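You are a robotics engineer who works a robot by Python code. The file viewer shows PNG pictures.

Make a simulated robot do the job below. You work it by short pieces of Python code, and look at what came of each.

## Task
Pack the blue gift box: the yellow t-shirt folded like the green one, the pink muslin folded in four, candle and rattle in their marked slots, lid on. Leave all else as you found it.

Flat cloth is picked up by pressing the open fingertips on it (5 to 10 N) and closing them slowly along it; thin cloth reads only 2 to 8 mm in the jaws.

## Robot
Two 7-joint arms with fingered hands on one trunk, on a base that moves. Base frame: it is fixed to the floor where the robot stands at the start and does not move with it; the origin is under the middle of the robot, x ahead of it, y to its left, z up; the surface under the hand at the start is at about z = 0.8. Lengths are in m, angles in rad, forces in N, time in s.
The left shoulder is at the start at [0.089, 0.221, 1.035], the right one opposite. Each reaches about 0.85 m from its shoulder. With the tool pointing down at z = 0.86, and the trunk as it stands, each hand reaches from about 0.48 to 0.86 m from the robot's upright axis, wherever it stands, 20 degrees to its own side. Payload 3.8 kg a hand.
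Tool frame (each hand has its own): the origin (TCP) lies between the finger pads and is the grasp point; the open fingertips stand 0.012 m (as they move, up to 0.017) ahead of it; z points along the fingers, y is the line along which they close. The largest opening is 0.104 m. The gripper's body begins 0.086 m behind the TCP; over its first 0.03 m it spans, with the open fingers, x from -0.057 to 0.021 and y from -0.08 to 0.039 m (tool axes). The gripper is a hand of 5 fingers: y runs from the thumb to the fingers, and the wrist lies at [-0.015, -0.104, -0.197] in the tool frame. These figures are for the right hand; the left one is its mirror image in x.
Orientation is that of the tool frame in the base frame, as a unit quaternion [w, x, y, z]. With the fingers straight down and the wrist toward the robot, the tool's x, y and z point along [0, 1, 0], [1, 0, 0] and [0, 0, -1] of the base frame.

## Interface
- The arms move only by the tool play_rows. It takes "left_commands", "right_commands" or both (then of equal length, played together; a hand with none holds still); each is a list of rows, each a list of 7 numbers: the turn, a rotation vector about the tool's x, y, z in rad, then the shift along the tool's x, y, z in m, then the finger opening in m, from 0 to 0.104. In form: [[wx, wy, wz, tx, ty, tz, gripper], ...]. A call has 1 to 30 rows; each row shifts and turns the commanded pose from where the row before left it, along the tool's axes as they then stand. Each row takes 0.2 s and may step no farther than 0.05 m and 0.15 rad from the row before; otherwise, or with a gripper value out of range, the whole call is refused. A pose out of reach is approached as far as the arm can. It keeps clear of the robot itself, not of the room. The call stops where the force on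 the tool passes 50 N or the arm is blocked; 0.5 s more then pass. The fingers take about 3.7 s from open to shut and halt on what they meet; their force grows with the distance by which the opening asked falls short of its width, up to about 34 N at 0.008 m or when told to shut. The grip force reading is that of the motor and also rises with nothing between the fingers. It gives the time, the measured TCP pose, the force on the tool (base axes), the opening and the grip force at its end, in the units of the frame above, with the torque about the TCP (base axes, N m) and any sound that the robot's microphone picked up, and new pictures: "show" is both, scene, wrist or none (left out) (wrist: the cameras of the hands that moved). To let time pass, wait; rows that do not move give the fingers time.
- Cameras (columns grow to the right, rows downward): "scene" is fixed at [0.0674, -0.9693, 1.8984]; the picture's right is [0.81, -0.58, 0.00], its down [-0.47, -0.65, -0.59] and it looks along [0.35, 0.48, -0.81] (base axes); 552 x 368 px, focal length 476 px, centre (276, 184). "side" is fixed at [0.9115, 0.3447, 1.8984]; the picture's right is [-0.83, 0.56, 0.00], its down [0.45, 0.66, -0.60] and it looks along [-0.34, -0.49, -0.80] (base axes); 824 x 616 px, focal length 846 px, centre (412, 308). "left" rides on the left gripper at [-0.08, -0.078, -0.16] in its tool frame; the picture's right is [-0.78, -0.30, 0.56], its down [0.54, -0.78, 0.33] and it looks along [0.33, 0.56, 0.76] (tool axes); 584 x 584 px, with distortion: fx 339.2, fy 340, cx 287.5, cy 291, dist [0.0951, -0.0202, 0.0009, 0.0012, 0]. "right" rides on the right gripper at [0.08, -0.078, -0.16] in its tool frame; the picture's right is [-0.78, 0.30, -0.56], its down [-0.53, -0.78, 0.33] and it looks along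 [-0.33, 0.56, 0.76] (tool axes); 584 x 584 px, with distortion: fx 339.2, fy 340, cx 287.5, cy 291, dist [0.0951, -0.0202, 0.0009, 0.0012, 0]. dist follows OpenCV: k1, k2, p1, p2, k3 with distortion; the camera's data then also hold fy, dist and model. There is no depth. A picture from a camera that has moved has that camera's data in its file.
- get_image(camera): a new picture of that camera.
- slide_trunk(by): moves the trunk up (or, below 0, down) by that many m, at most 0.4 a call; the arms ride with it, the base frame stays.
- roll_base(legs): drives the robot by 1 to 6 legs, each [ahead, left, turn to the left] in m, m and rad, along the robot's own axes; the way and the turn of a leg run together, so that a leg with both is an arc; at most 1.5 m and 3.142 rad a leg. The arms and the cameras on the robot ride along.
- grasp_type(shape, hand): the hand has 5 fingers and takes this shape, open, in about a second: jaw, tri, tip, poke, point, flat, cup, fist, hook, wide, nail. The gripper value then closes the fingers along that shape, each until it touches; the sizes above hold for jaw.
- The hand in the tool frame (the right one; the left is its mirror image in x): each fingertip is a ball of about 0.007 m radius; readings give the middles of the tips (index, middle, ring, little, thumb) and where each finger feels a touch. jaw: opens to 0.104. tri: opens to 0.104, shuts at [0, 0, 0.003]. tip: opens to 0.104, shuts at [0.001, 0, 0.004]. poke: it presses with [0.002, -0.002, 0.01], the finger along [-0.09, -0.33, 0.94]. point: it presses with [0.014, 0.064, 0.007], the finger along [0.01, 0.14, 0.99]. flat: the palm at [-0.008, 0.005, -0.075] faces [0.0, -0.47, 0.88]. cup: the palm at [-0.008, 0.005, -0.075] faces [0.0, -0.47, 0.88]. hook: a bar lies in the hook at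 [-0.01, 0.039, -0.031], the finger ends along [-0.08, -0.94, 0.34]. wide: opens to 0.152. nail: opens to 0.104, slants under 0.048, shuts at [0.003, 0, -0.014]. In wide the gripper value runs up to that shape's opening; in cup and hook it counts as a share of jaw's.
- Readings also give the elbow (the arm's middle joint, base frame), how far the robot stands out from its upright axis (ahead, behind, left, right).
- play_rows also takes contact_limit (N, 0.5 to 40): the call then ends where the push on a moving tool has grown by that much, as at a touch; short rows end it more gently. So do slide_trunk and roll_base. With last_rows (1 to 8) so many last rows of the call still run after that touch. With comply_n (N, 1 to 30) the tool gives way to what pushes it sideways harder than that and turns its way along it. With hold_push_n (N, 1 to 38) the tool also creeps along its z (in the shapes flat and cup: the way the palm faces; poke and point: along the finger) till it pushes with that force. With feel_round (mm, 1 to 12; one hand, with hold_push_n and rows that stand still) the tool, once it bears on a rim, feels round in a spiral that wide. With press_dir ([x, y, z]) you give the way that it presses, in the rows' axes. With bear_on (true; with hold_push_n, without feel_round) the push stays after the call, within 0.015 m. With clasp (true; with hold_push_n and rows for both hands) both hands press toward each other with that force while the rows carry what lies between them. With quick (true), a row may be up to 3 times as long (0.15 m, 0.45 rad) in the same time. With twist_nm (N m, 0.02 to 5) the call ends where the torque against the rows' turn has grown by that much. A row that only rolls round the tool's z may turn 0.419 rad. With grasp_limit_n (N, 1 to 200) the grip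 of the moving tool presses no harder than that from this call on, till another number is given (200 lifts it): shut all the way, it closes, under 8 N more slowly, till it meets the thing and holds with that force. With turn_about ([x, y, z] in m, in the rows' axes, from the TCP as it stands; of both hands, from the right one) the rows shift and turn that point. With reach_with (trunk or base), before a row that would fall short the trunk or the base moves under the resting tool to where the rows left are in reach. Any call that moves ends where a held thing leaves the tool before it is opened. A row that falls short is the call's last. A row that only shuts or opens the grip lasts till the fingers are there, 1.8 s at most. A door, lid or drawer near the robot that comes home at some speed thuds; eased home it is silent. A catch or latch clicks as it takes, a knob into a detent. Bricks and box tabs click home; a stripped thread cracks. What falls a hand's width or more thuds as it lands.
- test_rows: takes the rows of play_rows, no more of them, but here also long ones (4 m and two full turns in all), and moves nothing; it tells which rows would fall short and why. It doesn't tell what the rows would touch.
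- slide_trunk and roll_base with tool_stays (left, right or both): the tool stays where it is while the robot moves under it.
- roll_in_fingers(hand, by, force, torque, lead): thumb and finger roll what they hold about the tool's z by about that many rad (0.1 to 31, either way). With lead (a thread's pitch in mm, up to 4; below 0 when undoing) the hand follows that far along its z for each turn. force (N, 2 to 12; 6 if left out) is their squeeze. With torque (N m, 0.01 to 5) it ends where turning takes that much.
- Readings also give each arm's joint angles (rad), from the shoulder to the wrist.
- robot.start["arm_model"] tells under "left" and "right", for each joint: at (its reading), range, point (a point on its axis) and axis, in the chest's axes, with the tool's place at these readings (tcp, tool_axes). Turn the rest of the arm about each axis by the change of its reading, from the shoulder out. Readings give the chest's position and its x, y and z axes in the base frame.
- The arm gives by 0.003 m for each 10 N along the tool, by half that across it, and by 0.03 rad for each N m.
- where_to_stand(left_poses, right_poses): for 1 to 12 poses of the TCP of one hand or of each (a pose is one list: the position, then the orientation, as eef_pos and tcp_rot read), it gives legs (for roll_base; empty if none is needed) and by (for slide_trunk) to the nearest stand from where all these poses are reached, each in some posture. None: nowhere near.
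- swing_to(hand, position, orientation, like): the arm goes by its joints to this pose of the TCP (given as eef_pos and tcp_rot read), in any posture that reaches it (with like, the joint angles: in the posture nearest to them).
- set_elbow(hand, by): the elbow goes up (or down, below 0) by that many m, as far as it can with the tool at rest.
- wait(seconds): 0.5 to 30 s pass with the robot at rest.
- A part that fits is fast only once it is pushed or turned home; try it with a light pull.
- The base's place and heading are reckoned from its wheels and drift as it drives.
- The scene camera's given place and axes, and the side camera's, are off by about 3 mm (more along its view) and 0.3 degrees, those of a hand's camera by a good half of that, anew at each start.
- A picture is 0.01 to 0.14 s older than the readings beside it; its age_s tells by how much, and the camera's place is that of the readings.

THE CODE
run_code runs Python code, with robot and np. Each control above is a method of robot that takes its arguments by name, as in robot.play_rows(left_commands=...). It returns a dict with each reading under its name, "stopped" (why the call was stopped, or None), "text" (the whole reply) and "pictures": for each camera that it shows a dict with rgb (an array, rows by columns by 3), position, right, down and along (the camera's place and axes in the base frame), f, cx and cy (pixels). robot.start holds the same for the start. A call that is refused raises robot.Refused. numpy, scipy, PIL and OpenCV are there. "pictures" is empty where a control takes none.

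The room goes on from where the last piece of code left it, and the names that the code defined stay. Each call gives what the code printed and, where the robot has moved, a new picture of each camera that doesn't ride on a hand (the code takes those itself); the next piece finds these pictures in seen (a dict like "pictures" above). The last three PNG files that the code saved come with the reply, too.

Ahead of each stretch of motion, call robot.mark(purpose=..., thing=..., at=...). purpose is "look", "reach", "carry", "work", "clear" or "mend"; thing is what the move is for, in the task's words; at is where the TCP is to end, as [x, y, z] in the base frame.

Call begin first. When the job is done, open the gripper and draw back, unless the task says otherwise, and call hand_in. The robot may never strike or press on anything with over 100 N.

Request:
begin()

```text
The code runs in /workdir/runs/start0.
t: 0.0
left_eef_pos: [0.4949, -0.0657, 1.0102]
left_tcp_rot: [0.003, 0.706, 0.708, 0.001]
left_ft_force: [0.0, 0.0, 0.0]
left_ft_torque: [0.0, 0.0, 0.0]
left_opening: 0.1038
left_gripper_force: 0.0
left_shape: jaw
left_fingertips: [[-0.0054, 0.0587, 0.0028], [0.0105, 0.0598, 0.004], [0.0279, 0.0604, -0.0003], [0.0429, 0.0564, -0.0183], [0.0006, -0.0593, 0.0021]]
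left_joint angles: [2.21, 0.269, -1.41, 1.768, 1.304, -1.703, 1.463]
left_elbow: [0.359, 0.2701, 1.1399]
right_eef_pos: [0.3556, -0.389, 0.9765]
right_tcp_rot: [-0.002, 0.71, 0.705, -0.001]
right_ft_force: [0.0, 0.0, 0.0]
right_ft_torque: [0.0, 0.0, 0.0]
right_opening: 0.1038
right_gripper_force: 0.1
right_shape: jaw
right_fingertips: [[0.0055, 0.0584, 0.0026], [-0.0105, 0.0583, 0.0041], [-0.0284, 0.0589, -0.0002], [-0.0429, 0.0567, -0.0194], [0.0001, -0.0585, 0.0021]]
right_joint angles: [1.255, 2.473, -0.709, 2.402, 2.115, -0.878, 0.157]
right_elbow: [-0.0779, -0.4172, 1.1761]
trunk travel left (down, up): [-0.127, 0.329]
robot x, y, heading: [-0.0018, -0.002, 0.003]
stands out: [0.57, 0.32, 0.33, 0.48]
chest position: [0.0511, -0.0003, 1.0456]
chest axes: [[0.9603, 0.0001, -0.2791], [0.0, 1.0, 0.0001], [0.2791, -0.0001, 0.9603]]
at 0 s; pictures: scene, side
```

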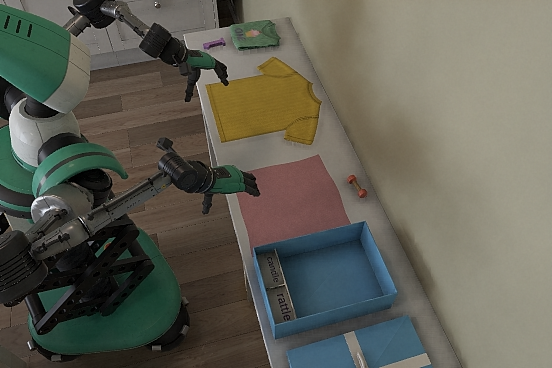

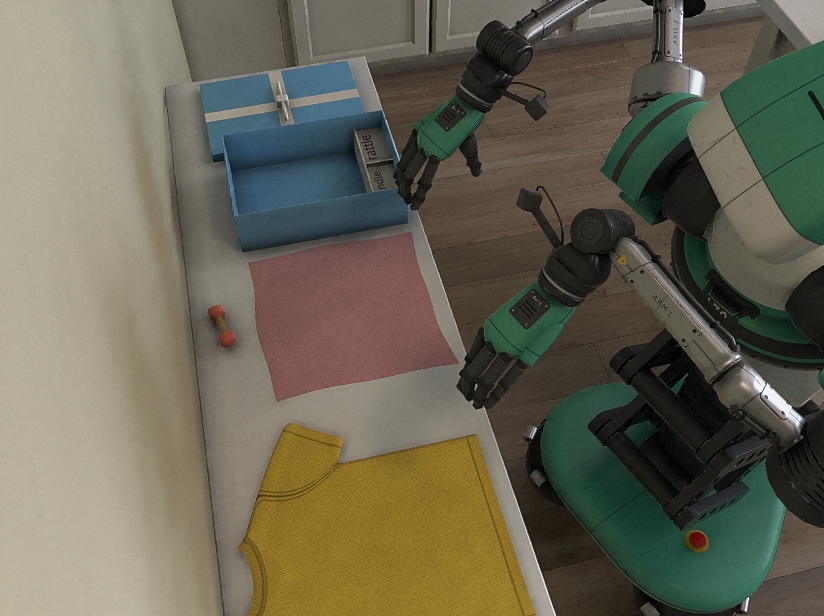

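```python
import numpy as np, os
from PIL import Image
print(os.getcwd(), os.listdir('.'))
s=robot.start
print(s.keys())
for k,v in s.items():
    if k not in('pictures','text'): print(k, v)
for k,p in s['pictures'].items():
    print(k,{a:b for a,b in p.items() if a!='rgb'}, p['rgb'].shape)
print([m for m in dir(robot) if not m.startswith('_')])
```

```text
/workdir/runs/start0 ['now.json', '.link', '.new', '.mark', '.shown', 'printed.txt', 'pics']
dict_keys(['stopped', 'text', 't', 'left_eef_pos', 'left_tcp_rot', 'left_ft_force', 'left_ft_torque', 'left_opening', 'left_gripper_force', 'left_shape', 'left_fingertips', 'left_joint angles', 'left_elbow', 'right_eef_pos', 'right_tcp_rot', 'right_ft_force', 'right_ft_torque', 'right_opening', 'right_gripper_force', 'right_shape', 'right_fingertips', 'right_joint angles', 'right_elbow', 'trunk travel left (down, up)', 'robot x, y, heading', 'stands out', 'chest position', 'chest axes', 'pictures', 'arm_model'])
stopped None
t 0.0
left_eef_pos [0.4949, -0.0657, 1.0102]
left_tcp_rot [0.003, 0.706, 0.708, 0.001]
left_ft_force [0.0, 0.0, 0.0]
left_ft_torque [0.0, 0.0, 0.0]
left_opening 0.1038
left_gripper_force 0.0
left_shape jaw
left_fingertips [[-0.0054, 0.0587, 0.0028], [0.0105, 0.0598, 0.004], [0.0279, 0.0604, -0.0003], [0.0429, 0.0564, -0.0183], [0.0006, -0.0593, 0.0021]]
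left_joint angles [2.21, 0.269, -1.41, 1.768, 1.304, -1.703, 1.463]
left_elbow [0.359, 0.2701, 1.1399]
right_eef_pos [0.3556, -0.389, 0.9765]
right_tcp_rot [-0.002, 0.71, 0.705, -0.001]
right_ft_force [0.0, 0.0, 0.0]
right_ft_torque [0.0, 0.0, 0.0]
right_opening 0.1038
right_gripper_force 0.1
right_shape jaw
right_fingertips [[0.0055, 0.0584, 0.0026], [-0.0105, 0.0583, 0.0041], [-0.0284, 0.0589, -0.0002], [-0.0429, 0.0567, -0.0194], [0.0001, -0.0585, 0.0021]]
right_joint angles [1.255, 2.473, -0.709, 2.402, 2.115, -0.878, 0.157]
right_elbow [-0.0779, -0.4172, 1.1761]
trunk travel left (down, up) [-0.127, 0.329]
robot x, y, heading [-0.0018, -0.002, 0.003]
stands out [0.57, 0.32, 0.33, 0.48]
chest position [0.0511, -0.0003, 1.0456]
chest axes [[0.9603, 0.0001, -0.2791], [0.0, 1.0, 0.0001], [0.2791, -0.0001, 0.9603]]
arm_model {'left': {'at': [2.20871, 0.26808, -1.40953, 1.76837, 1.30411, -1.70257, 1.46276], 'range': [[-1.15192, 2.96706], [-0.40143, 2.56563], [-2.56563, 2.56563], [0.03491, 2.51327], [-2.86234, 2.86234], [-2.00713, 2.00713], [-3.00197, 3.00197]], 'point': [[0.0397, 0.1522, 0.0002], [0.0397, 0.2212, 0.0002], [0.1075, 0.2444, 0.0505], [0.2692, 0.2704, 0.1763], [0.2882, 0.1692, 0.2121], [0.2793, -0.0506, 0.2493], [0.3235, -0.0505, 0.2166]], 'axis': [[0.0, -1.0, 0.0001], [-0.5957, 0.0001, 0.8032], [-0.7745, -0.2649, -0.5744], [0.6222, -0.155, -0.7674], [0.04, 0.9852, -0.1666], [-0.5903, -0.1112, -0.7995], [-0.8045, -0.0004, 0.594]], 'slides': [False, False, False, False, False, False, False], 'tcp': [0.4356, -0.0656, 0.09], 'tool_axes': [[-0.0023, 1.0, -0.0026], [0.9585, 0.003, 0.285], [0.285, -0.0018, -0.9585]]}, 'right': {'at': [1.25559, 2.47261, -0.70913, 2.40157, 2.11499, -0.8772, 0.15708], 'range': [[-1.15192, 2.96706], [-0.40143, 2.56563], [-2.56563, 2.56563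], [0.03491, 2.51327], [-2.86234, 2.86234], [-2.00713, 2.00713], [-3.00197, 3.00197]], 'point': [[0.0397, -0.152, 0.0002], [0.0397, -0.221, 0.0002], [-0.0257, -0.2753, 0.0215], [-0.1598, -0.4172, 0.0889], [-0.0596, -0.4288, 0.1301], [0.1564, -0.4035, 0.1798], [0.2003, -0.4036, 0.1467]], 'axis': [[0.0, -1.0, 0.0001], [-0.3099, -0.0001, -0.9508], [-0.7459, -0.6201, 0.2431], [-0.2457, 0.5954, 0.7649], [0.9683, 0.1135, 0.2227], [0.0881, -0.9887, 0.1211], [0.7988, -0.0025, -0.6015]], 'slides': [False, False, False, False, False, False, False], 'tcp': [0.3113, -0.3888, 0.0191], 'tool_axes': [[0.0061, 1.0, 0.004], [0.9611, -0.0069, 0.276], [0.276, 0.0021, -0.9612]]}}
scene {'position': array([ 0.0674, -0.9693,  1.8984]), 'right': array([ 0.8112, -0.5848,  0.    ]), 'down': array([-0.4708, -0.653 , -0.5933]), 'along': array([ 0.3469,  0.4812, -0.805 ]), 'f': 476.1, 'cx': 276.0, 'cy': 184.0, 'age_s': 0.042} (368, 552, 3)
right {'position': array([ 0.2791, -0.3086,  1.1365]), 'right': array([ 0.2918, -0.7802,  0.5534]), 'down': array([-0.7826, -0.5274, -0.3308]), 'along': array([ 0.5498, -0.3366, -0.7645]), 'f': 339.2, 'cx': 287.5, 'cy': 291.0, 'fy': 340.0, 'dist': array([ 0.0951, -0.0202,  0.0009,  0.0012,  0.    ]), 'model': 'radial', 'age_s': 0.041} (584, 584, 3)
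left {'position': array([ 0.4166, -0.1453,  1.1694]), 'right': array([-0.292 , -0.7772, -0.5575]), 'down': array([-0.7758,  0.5333, -0.337 ]), 'along': array([ 0.5592,  0.3341, -0.7588]), 'f': 339.2, 'cx': 287.5, 'cy': 291.0, 'fy': 340.0, 'dist': array([ 0.0951, -0.0202,  0.0009,  0.0012,  0.    ]), 'model': 'radial', 'age_s': 0.031} (584, 584, 3)
side {'position': array([0.9115, 0.3447, 1.8984]), 'right': array([-0.8265,  0.5629,  0.    ]), 'down': array([ 0.4512,  0.6626, -0.5978]), 'along': array([-0.3365, -0.4941, -0.8016]), 'f': 846.2, 'cx': 412.0, 'cy': 308.0, 'age_s': 0.027} (616, 824, 3)
['Refused', 'start']
at 0 s; pictures: none, as the robot has not moved
```

```python
import cv2
def save(p,name,scale=1,crop=None):
    a=p['rgb'] if isinstance(p,dict) else p
    if crop: a=a[crop[1]:crop[3],crop[0]:crop[2]]
    im=Image.fromarray(a.astype(np.uint8))
    if scale!=1: im=im.resize((int(im.width*scale),int(im.height*scale)),Image.BICUBIC)
    im.save(name)
P0=robot.start['pictures']
save(P0['scene'],'a.png',3)
save(P0['left'],'b.png',1.6)
save(P0['right'],'c.png',1.6)
print(os.listdir('pics'))
```

```text
['001_scene.png', '000_scene.png', '000_left.json', '000_left.png', '000_scene.json', '001_side.png', '001_side.json', '000_right.png', '000_side.json', '001_scene.json', '000_right.json', '000_side.png']
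at 0 s; pictures: a.png, b.png, c.png
```

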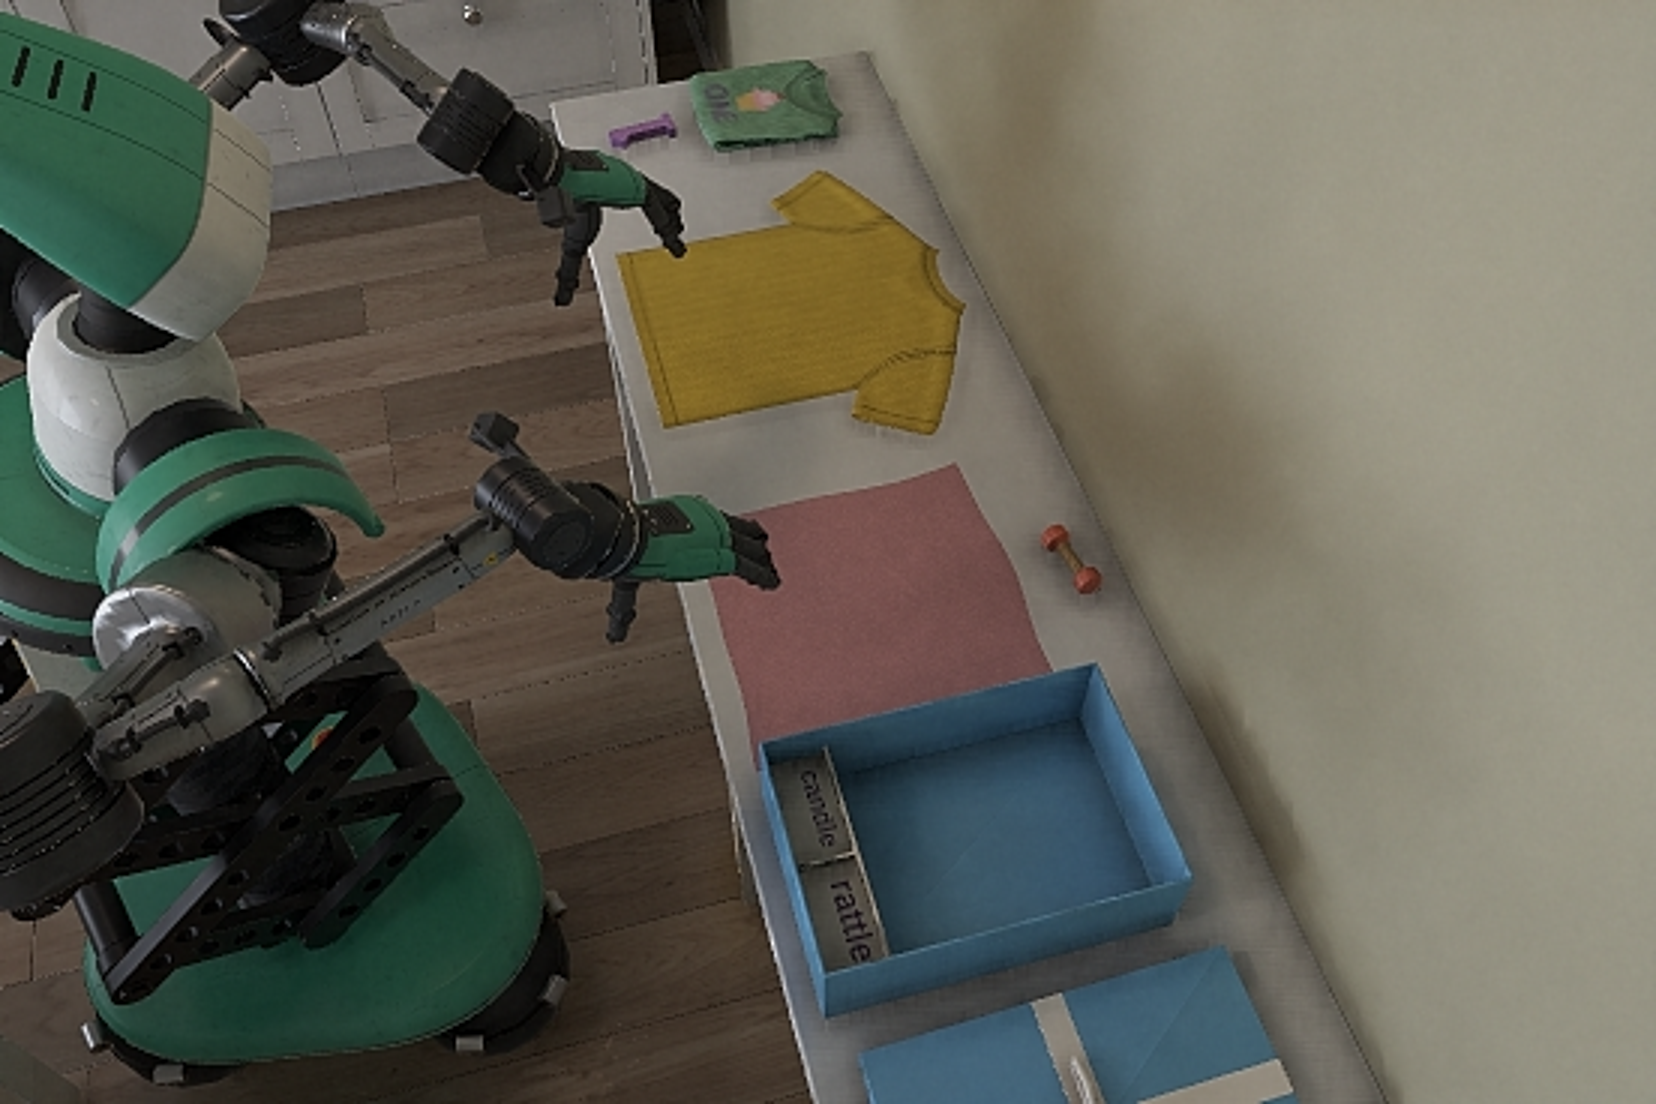

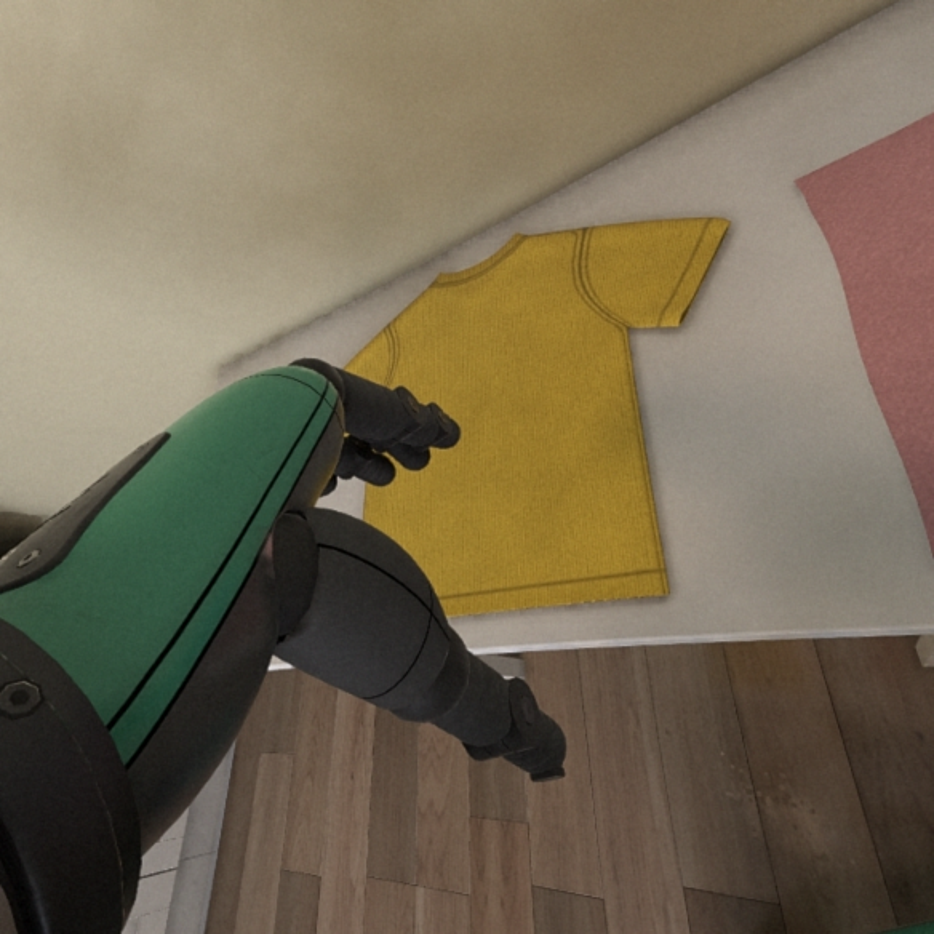

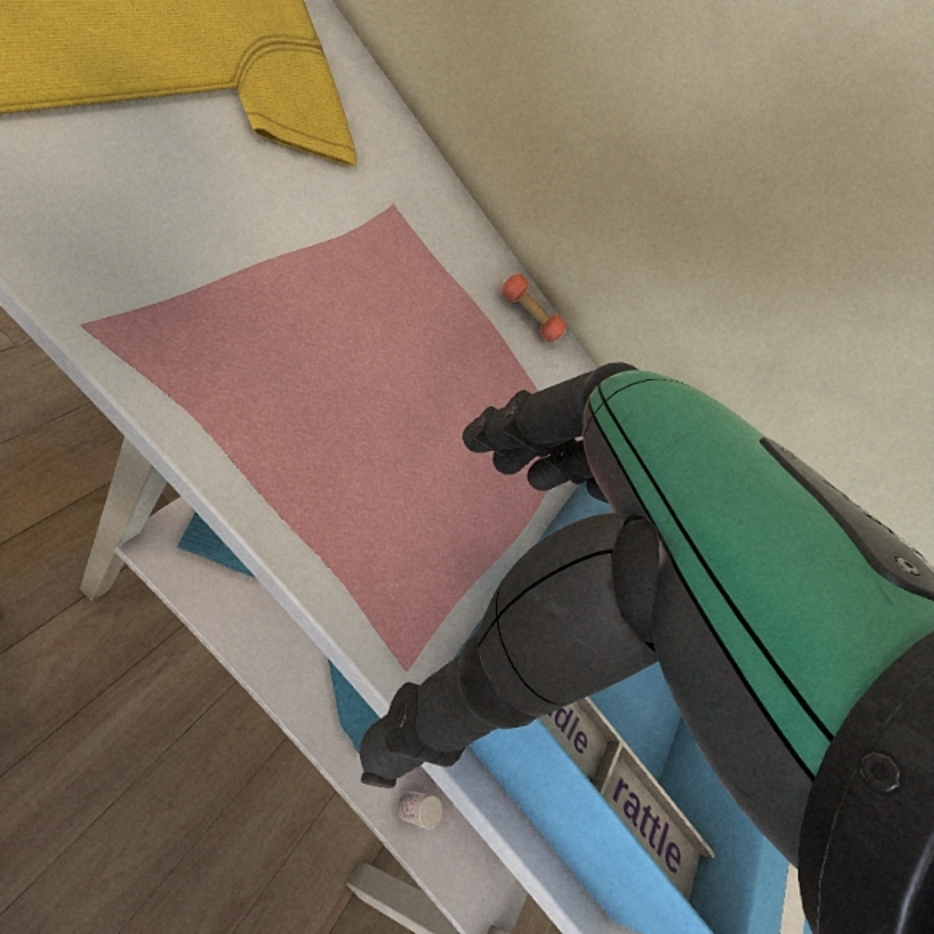

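```python
save(P0['right'],'a.png',5,(160,380,360,584))
save(P0['scene'],'b.png',10,(190,5,300,70))
save(P0['side'],'c.png',3.5,(150,40,450,290))
```

```text
at 0 s; pictures: a.png, b.png, c.png
```

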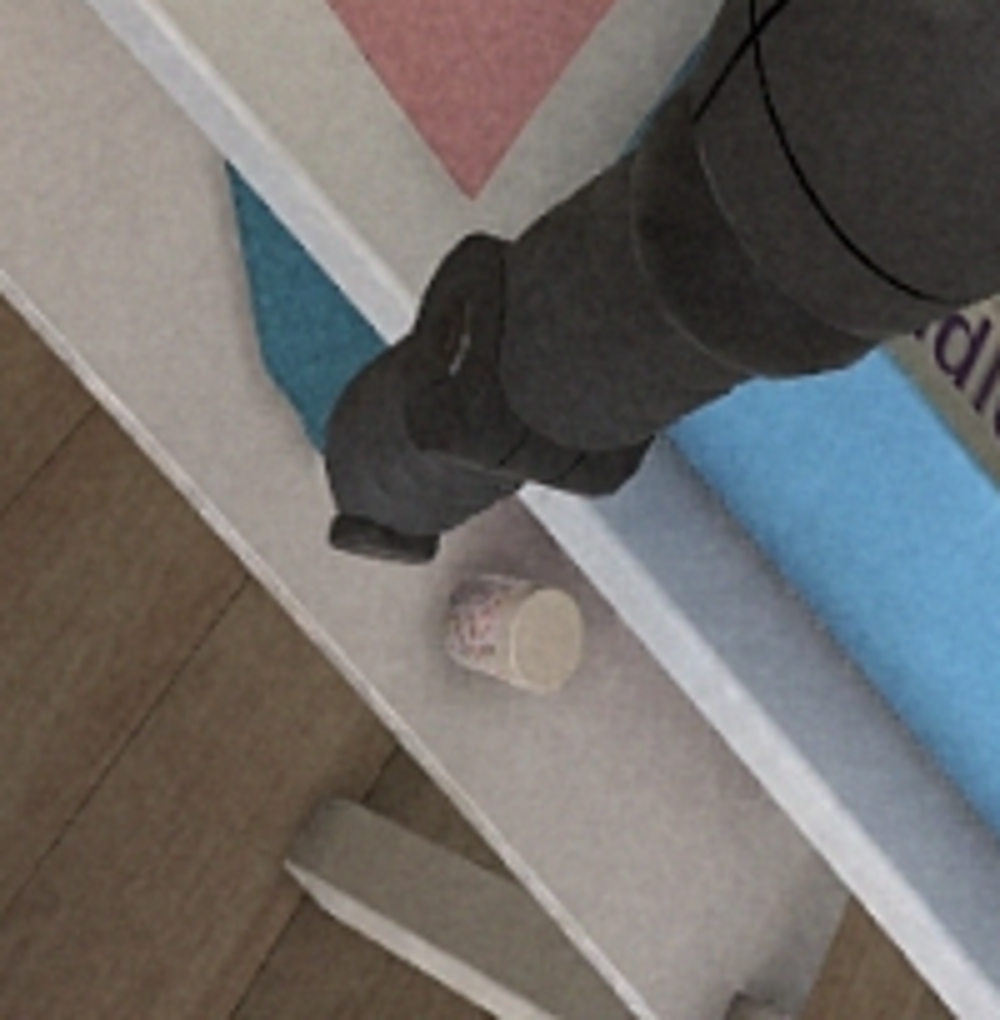

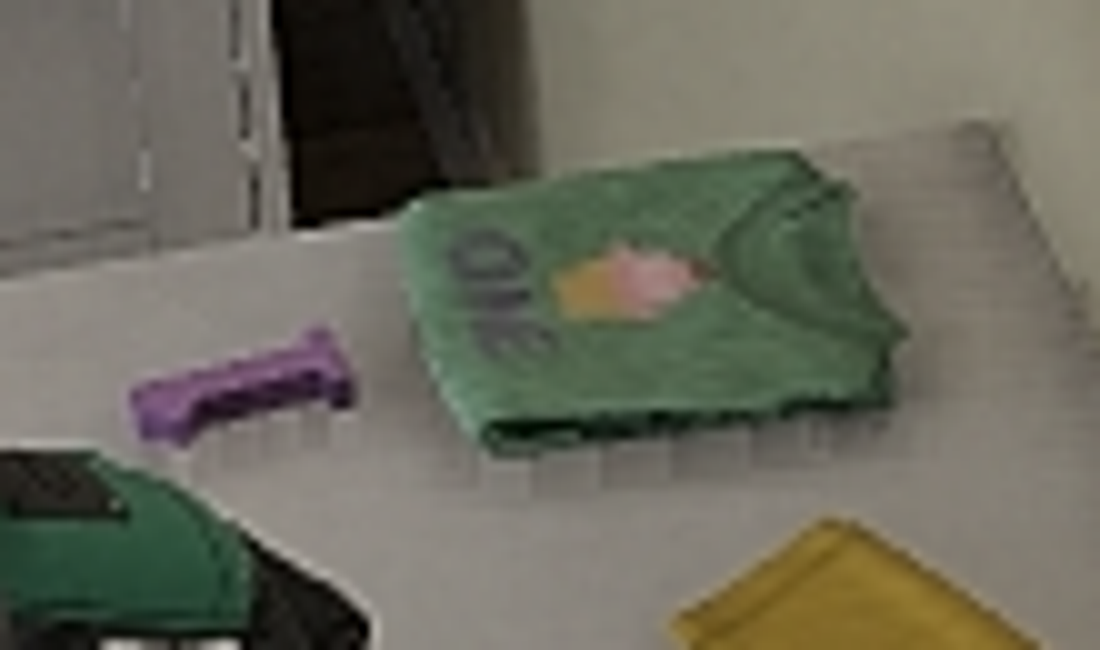

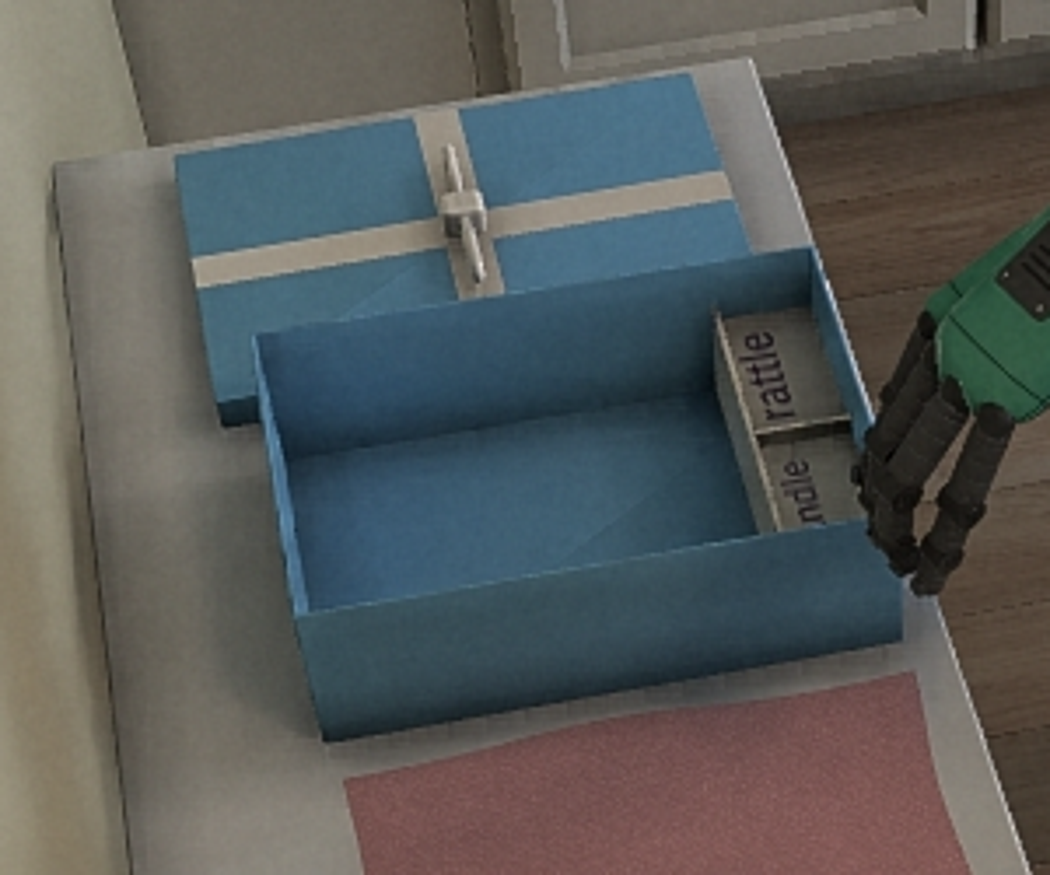

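```python
from scipy.spatial.transform import Rotation as Rot
def Kof(p):
    return np.array([[p['f'],0,p['cx']],[0,p.get('fy',p['f']),p['cy']],[0,0,1.]])
def Rof(p):
    M=np.array([p['right'],p['down'],p['along']],float)
    U,_,Vt=np.linalg.svd(M); return U@Vt
def ray(p,u,v):
    if 'dist' in p:
        xy=cv2.undistortPoints(np.array([[[u,v]]],float),Kof(p),np.array(p['dist'],float))[0,0]
    else: xy=np.array([(u-p['cx'])/p['f'],(v-p['cy'])/p['f']])
    d=Rof(p).T@np.array([xy[0],xy[1],1.]); return np.array(p['position'],float),d/np.linalg.norm(d)
def onz(p,u,v,z):
    o,d=ray(p,u,v); return o+d*(z-o[2])/d[2]
def proj(p,X):
    X=np.atleast_2d(np.array(X,float)); c=(X-np.array(p['position']))@Rof(p).T
    x=c[:,0]/c[:,2]; y=c[:,1]/c[:,2]
    if 'dist' in p:
        k1,k2,p1,p2,k3=p['dist']; r2=x*x+y*y; f=1+k1*r2+k2*r2**2+k3*r2**3
        bad=(r2>2.2)|(c[:,2]<=0)
        x,y=x*f+2*p1*x*y+p2*(r2+2*x*x), y*f+p1*(r2+2*y*y)+2*p2*x*y
        x=np.where(bad,-10,x)
    return np.stack([x*p['f']+p['cx'],y*p.get('fy',p['f'])+p['cy']],1)
def tri(*obs):
    A=np.zeros((3,3));b=np.zeros(3);rs=[]
    for p,u,v in obs:
        o,d=ray(p,u,v);M=np.eye(3)-np.outer(d,d);A+=M;b+=M@o;rs.append((o,M))
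    X=np.linalg.solve(A,b); return X,[round(float(np.linalg.norm(M@(X-o))),4) for o,M in rs]
def ortho(p,z,xr,yr,res=0.001,grid=0.05,name=None,marks=()):
    # picture: up = +x, left = +y
    xs=np.arange(xr[1],xr[0],-res); ys=np.arange(yr[1],yr[0],-res)
    XX,YY=np.meshgrid(xs,ys,indexing='ij')
    uv=proj(p,np.stack([XX.ravel(),YY.ravel(),np.full(XX.size,z)],1)).astype(np.float32)
    im=cv2.remap(p['rgb'].astype(np.uint8),uv[:,0].reshape(XX.shape),uv[:,1].reshape(XX.shape),cv2.INTER_CUBIC)
    im=np.ascontiguousarray(im)
    if grid:
        ov=im.copy()
        for x in np.arange(np.ceil(xr[0]/grid)*grid,xr[1],grid):
            r=int(round((xr[1]-x)/res)); cv2.line(ov,(0,r),(im.shape[1],r),(255,255,255),1)
        for y in np.arange(np.ceil(yr[0]/grid)*grid,yr[1],grid):
            c=int(round((yr[1]-y)/res)); cv2.line(ov,(c,0),(c,im.shape[0]),(255,255,255),1)
        im=cv2.addWeighted(ov,0.3,im,0.7,0)
        for x in np.arange(np.ceil(xr[0]/grid)*grid,xr[1],grid):
            r=int(round((xr[1]-x)/res)); cv2.putText(im,'%.2f'%x,(2,r-2),0,0.4,(0,255,255),1)
        for y in np.arange(np.ceil(yr[0]/grid)*grid,yr[1],grid):
            c=int(round((yr[1]-y)/res)); cv2.putText(im,'%.2f'%y,(c+1,12),0,0.4,(0,255,255),1)
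    for m in marks:
        cv2.circle(im,(int(round((yr[1]-m[1])/res)),int(round((xr[1]-m[0])/res))),3,(255,0,0),-1)
    if name: Image.fromarray(im).save(name)
    return im
np.set_printoptions(precision=4,suppress=True,linewidth=160)
sc,sd,L,R=P0['scene'],P0['side'],P0['left'],P0['right']
print('muslin far-left',tri((sc,957/3,463/3),(sd,277,401),(R,394/1.6,204/1.6),(L,795/1.6,181/1.6)))
print('muslin near-left',tri((sd,458,363),(R,81/1.6,325/1.6)))
print('muslin near-right',tri((sd,412,232),(R,408/1.6,670/1.6)))
print('shirt hem right',tri((sc,665/3,428/3),(sd,476,434),(L,668/1.6,595/1.6)))
print('sleeve tip',tri((sc,935/3,434/3),(sd,289,422.5),(L,730/1.6,220/1.6),(R,356/1.6,164/1.6)))
print('box far-left top',tri((sc,1096/3,663/3),(sd,150+297/3.5,40+615/3.5)))
print('box far-right top',tri((sc,1191/3,877/3),(sd,150+255/3.5,40+335/3.5)))
print('box near-right top',tri((sc,824/3,975/3),(sd,150+812/3.5,40+248/3.5)))
print('rattle a',tri((sc,1055/3,538/3),(sd,227,339),(R,515/1.6,288/1.6)))
print('rattle b',tri((sc,1087/3,579/3),(sd,216,313),(R,553/1.6,328/1.6)))
ortho(sc,0.8,(0.3,1.0),(-1.0,0.9),0.00125,name='a.png');
ortho(sd,0.8,(0.3,1.0),(-1.1,0.4),0.001,name='b.png');
```

```text
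muslin far-left (array([ 0.7153, -0.3009,  0.8045]), [0.0068, 0.0011, 0.0051, 0.0077])
muslin near-left (array([ 0.4527, -0.2059,  0.8007]), [0.0018, 0.0018])
muslin near-right (array([ 0.3602, -0.4678,  0.8046]), [0.0025, 0.0025])
shirt hem right (array([ 0.5038, -0.0882,  0.8026]), [0.0066, 0.0012, 0.0068])
sleeve tip (array([ 0.7196, -0.2586,  0.8066]), [0.0063, 0.0015, 0.0079, 0.005])
box far-left top (array([ 0.6182, -0.5903,  0.8898]), [0.0027, 0.0027])
box far-right top (array([ 0.5483, -0.773 ,  0.8897]), [0.0025, 0.0025])
box near-right top (array([ 0.2809, -0.6727,  0.8888]), [0.0026, 0.0026])
rattle a (array([ 0.724 , -0.4363,  0.8134]), [0.0051, 0.004, 0.0031])
rattle b (array([ 0.7156, -0.4904,  0.814 ]), [0.0049, 0.0041, 0.0028])
at 0 s; pictures: a.png, b.png
```

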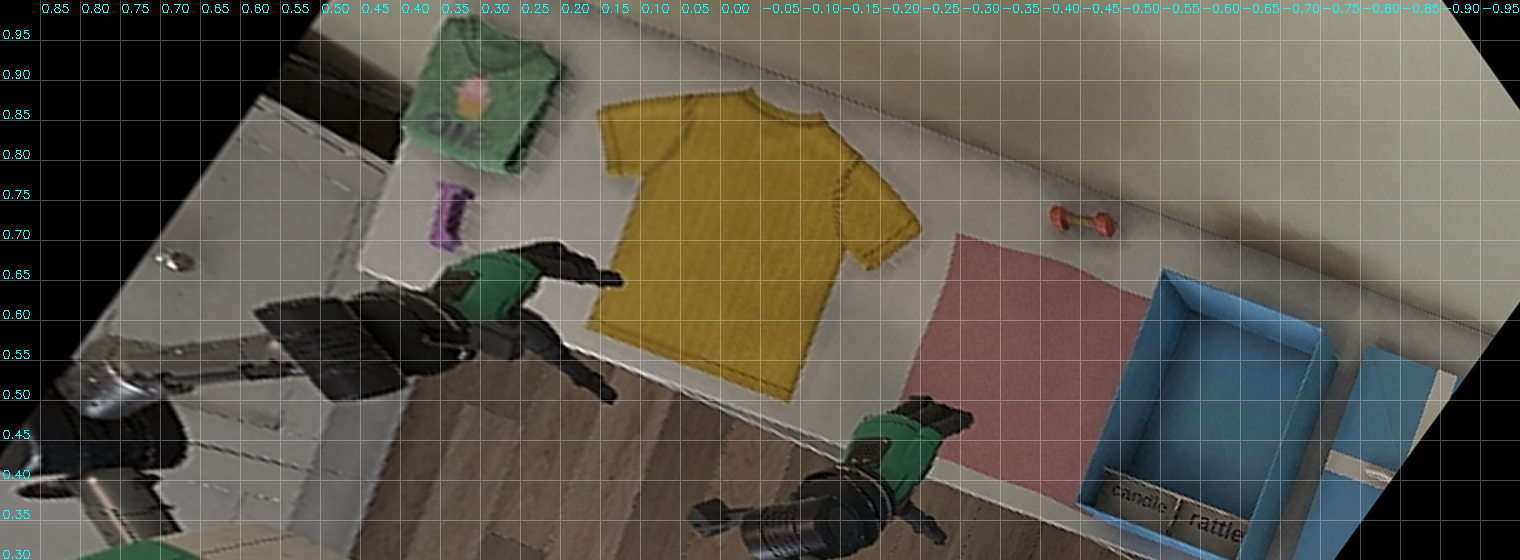

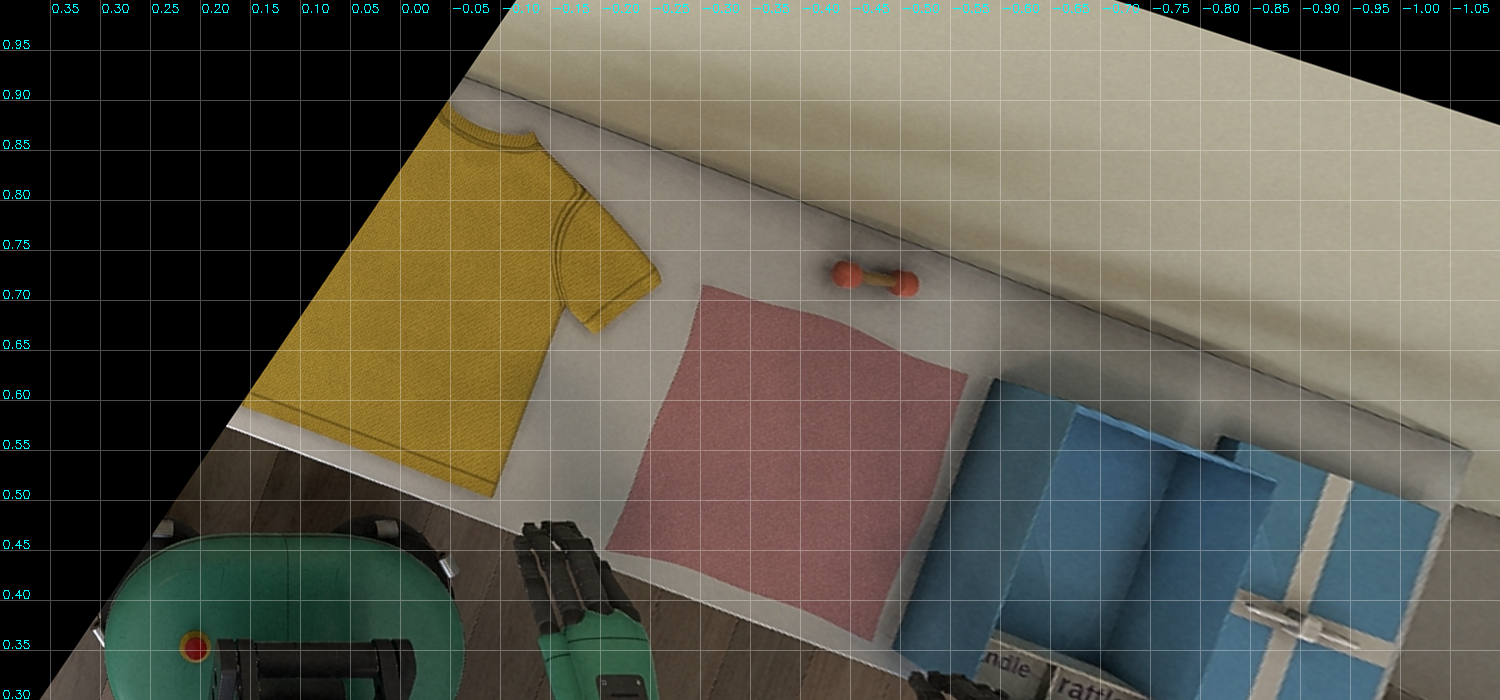

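```python
TH=np.radians(-20.1)
RT=np.array([[np.cos(TH),-np.sin(TH),0],[np.sin(TH),np.cos(TH),0],[0,0,1]])
def T2B(X): return np.array(X,float)@RT.T
def B2T(X): return np.array(X,float)@RT
def tp(p):
    q=dict(p)
    for k in('position','right','down','along'): q[k]=B2T(p[k])
    return q
sc,sd,L,R=[tp(P0[k]) for k in('scene','side','left','right')]
ortho(sc,0.802,(0.42,0.92),(-0.1,0.75),0.0006,name='a.png');
ortho(sd,0.802,(0.42,0.92),(-0.85,0.4),0.0008,name='b.png');
ortho(L,0.802,(0.42,0.92),(-0.1,0.75),0.0006,name='c.png');
for nm,X in dict(bfl=[0.6182,-0.5903,0.8898],bfr=[0.5483,-0.773,0.8897],bnr=[0.2809,-0.6727,0.8888]).items(): print(nm,B2T(X))
print(B2T(s['left_eef_pos']),B2T(s['right_eef_pos']))
```

```text
bfl [ 0.7834 -0.3419  0.8898]
bfr [ 0.7806 -0.5375  0.8897]
bnr [ 0.495  -0.5352  0.8888]
[0.4873 0.1084 1.0102] [ 0.4676 -0.2431  0.9765]
at 0 s; pictures: a.png, b.png, c.png
```

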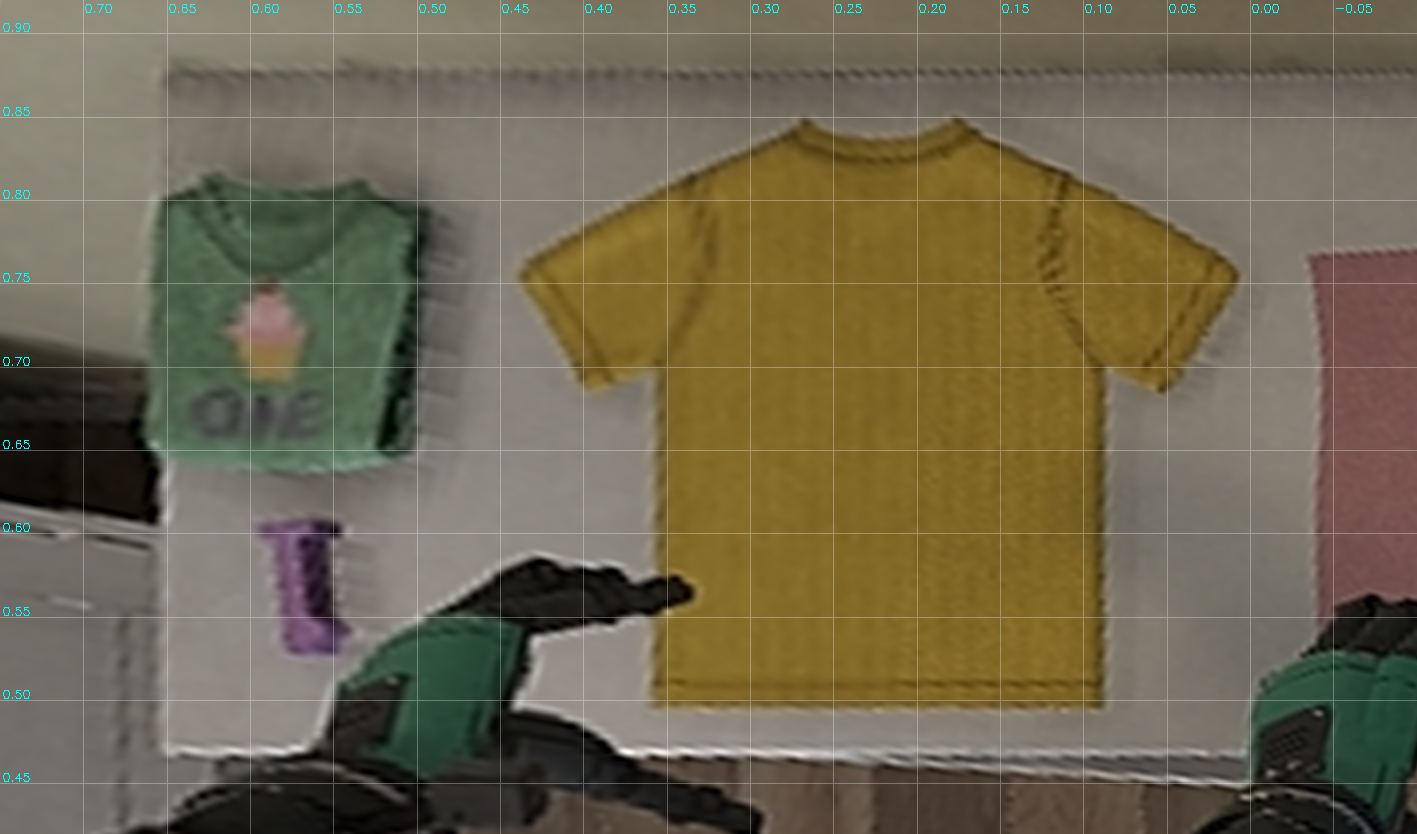

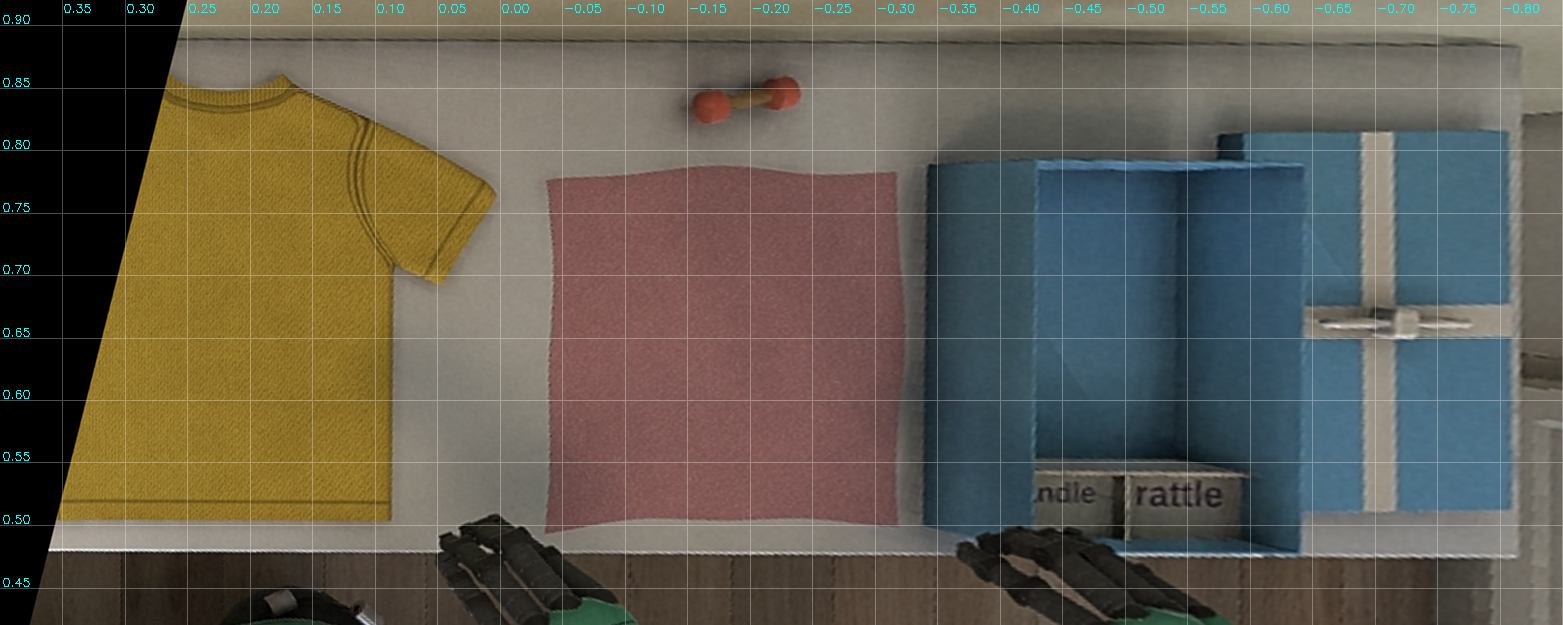

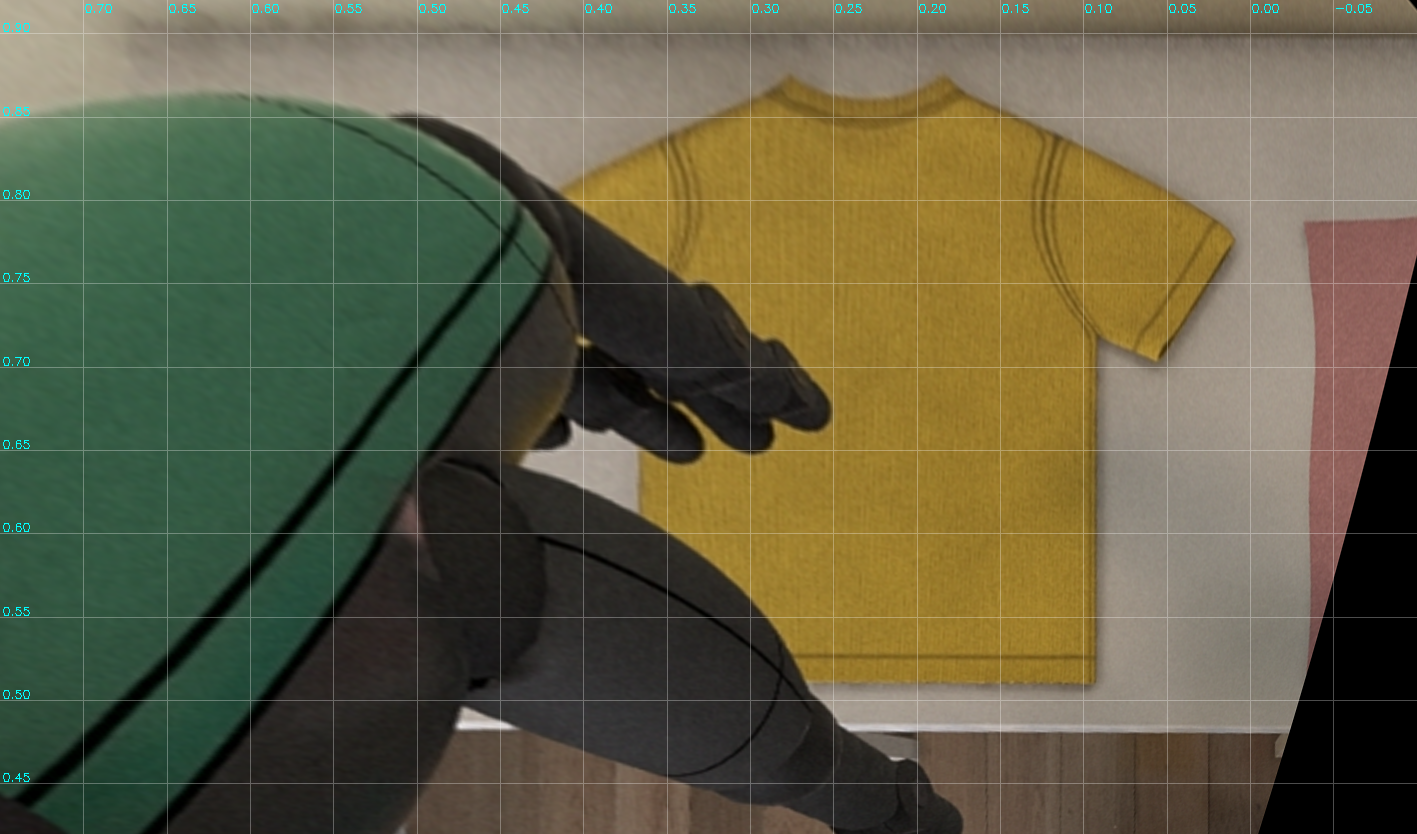

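```python
ST=dict(robot.start)
def upd(r):
    global ST
    ST={**ST,**{k:v for k,v in r.items() if k!='pictures'}}; return r
def q2R(q): return Rot.from_quat([q[1],q[2],q[3],q[0]]).as_matrix()
def R2q(M):
    q=Rot.from_matrix(M).as_quat(); return [float(q[3]),float(q[0]),float(q[1]),float(q[2])]
R0=np.array([[0,1,0],[1,0,0],[0,0,-1.]])
def Rz(d): return Rot.from_euler('z',d,degrees=True).as_matrix()
def ori(yaw,lean=(0,0),pitch=0,roll=0):
    # table frame; yaw: direction of tool y (thumb->fingers) from +u, left positive.
    # lean=(du,dv) deg: the top of the hand leans toward +u / +v.  pitch>0: fingers point toward tool +y
    M=Rz(yaw)@R0@Rot.from_rotvec([-np.radians(pitch),0,0]).as_matrix()@Rot.from_rotvec([0,np.radians(roll),0]).as_matrix()
    return Rot.from_rotvec(np.radians([-lean[1],lean[0],0])).as_matrix()@M
def cur(h): return B2T(ST[h+'_eef_pos']),RT.T@q2R(ST[h+'_tcp_rot'])
def rows_from(p,M,seq):
    out=[]
    for (p2,M2,g) in seq:
        w=Rot.from_matrix(M.T@M2).as_rotvec(); t=M.T@(np.array(p2)-p)
        out.append([float(x) for x in (*w,*t,g)]); p,M=np.array(p2,float),M2
    return out
def slerp(A,B,f): return A@Rot.from_rotvec(f*Rot.from_matrix(A.T@B).as_rotvec()).as_matrix()
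def ang(A,B): return float(np.linalg.norm(Rot.from_matrix(A.T@B).as_rotvec()))
def pose7(p,M): return [float(x) for x in T2B(p)]+R2q(RT@M)
print(ori(0),ori(90),ori(0,pitch=30)[:,2],ori(0,lean=(0,30))[:,2])
for nm,lp,rp in [('R fold, left far',[([0.76,0.05,0.81],ori(-90)),([0.76,0.26,0.83],ori(-90,(0,30)))],[([0.53,0.11,0.81],ori(90)),([0.53,0.19,0.83],ori(90,(0,30)))]),
                 ('R fold, right far',[([0.53,0.11,0.81],ori(-90)),([0.53,0.19,0.83],ori(-90,(0,30)))],[([0.76,0.05,0.81],ori(90)),([0.76,0.26,0.83],ori(90,(0,30)))])]:
    r=robot.where_to_stand(left_poses=[pose7(*x) for x in lp],right_poses=[pose7(*x) for x in rp])
    print(nm,r)
print('leg foot',onz(R,90/1.6,595/1.6,0),onz(R,355/1.6,885/1.6,0))
print('base front',onz(sd,540,440,0.15),onz(sd,560,520,0.15),onz(sc,185,300,0.15))
save(P0['right'],'a.png',3,(30,100,370,440))
```

```text
[[ 0.  1.  0.]
 [ 1.  0.  0.]
 [ 0.  0. -1.]] [[-1.  0.  0.]
 [ 0.  1.  0.]
 [ 0.  0. -1.]] [ 0.5    0.    -0.866] [ 0.    -0.5   -0.866]
R fold, left far {'stopped': None, 'text': 'legs: [[0.225, 0.0, 0.0], [0.0, 0.0, -0.524]]\nby: 0.0', 'legs': [[0.225, 0.0, 0.0], [0.0, 0.0, -0.524]], 'by': 0.0, 'pictures': {}}
R fold, right far {'stopped': None, 'text': 'legs: [[0.225, 0.075, 0.0]]\nby: -0.1', 'legs': [[0.225, 0.075, 0.0]], 'by': -0.1, 'pictures': {}}
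leg foot [ 0.5098 -0.0869  0.    ] [ 0.496 -0.779  0.   ]
base front [ 0.225  -0.1864  0.15  ] [0.2474 0.0082 0.15  ] [ 0.2553 -0.088   0.15  ]
at 0 s; pictures: scene, side, a.png
```

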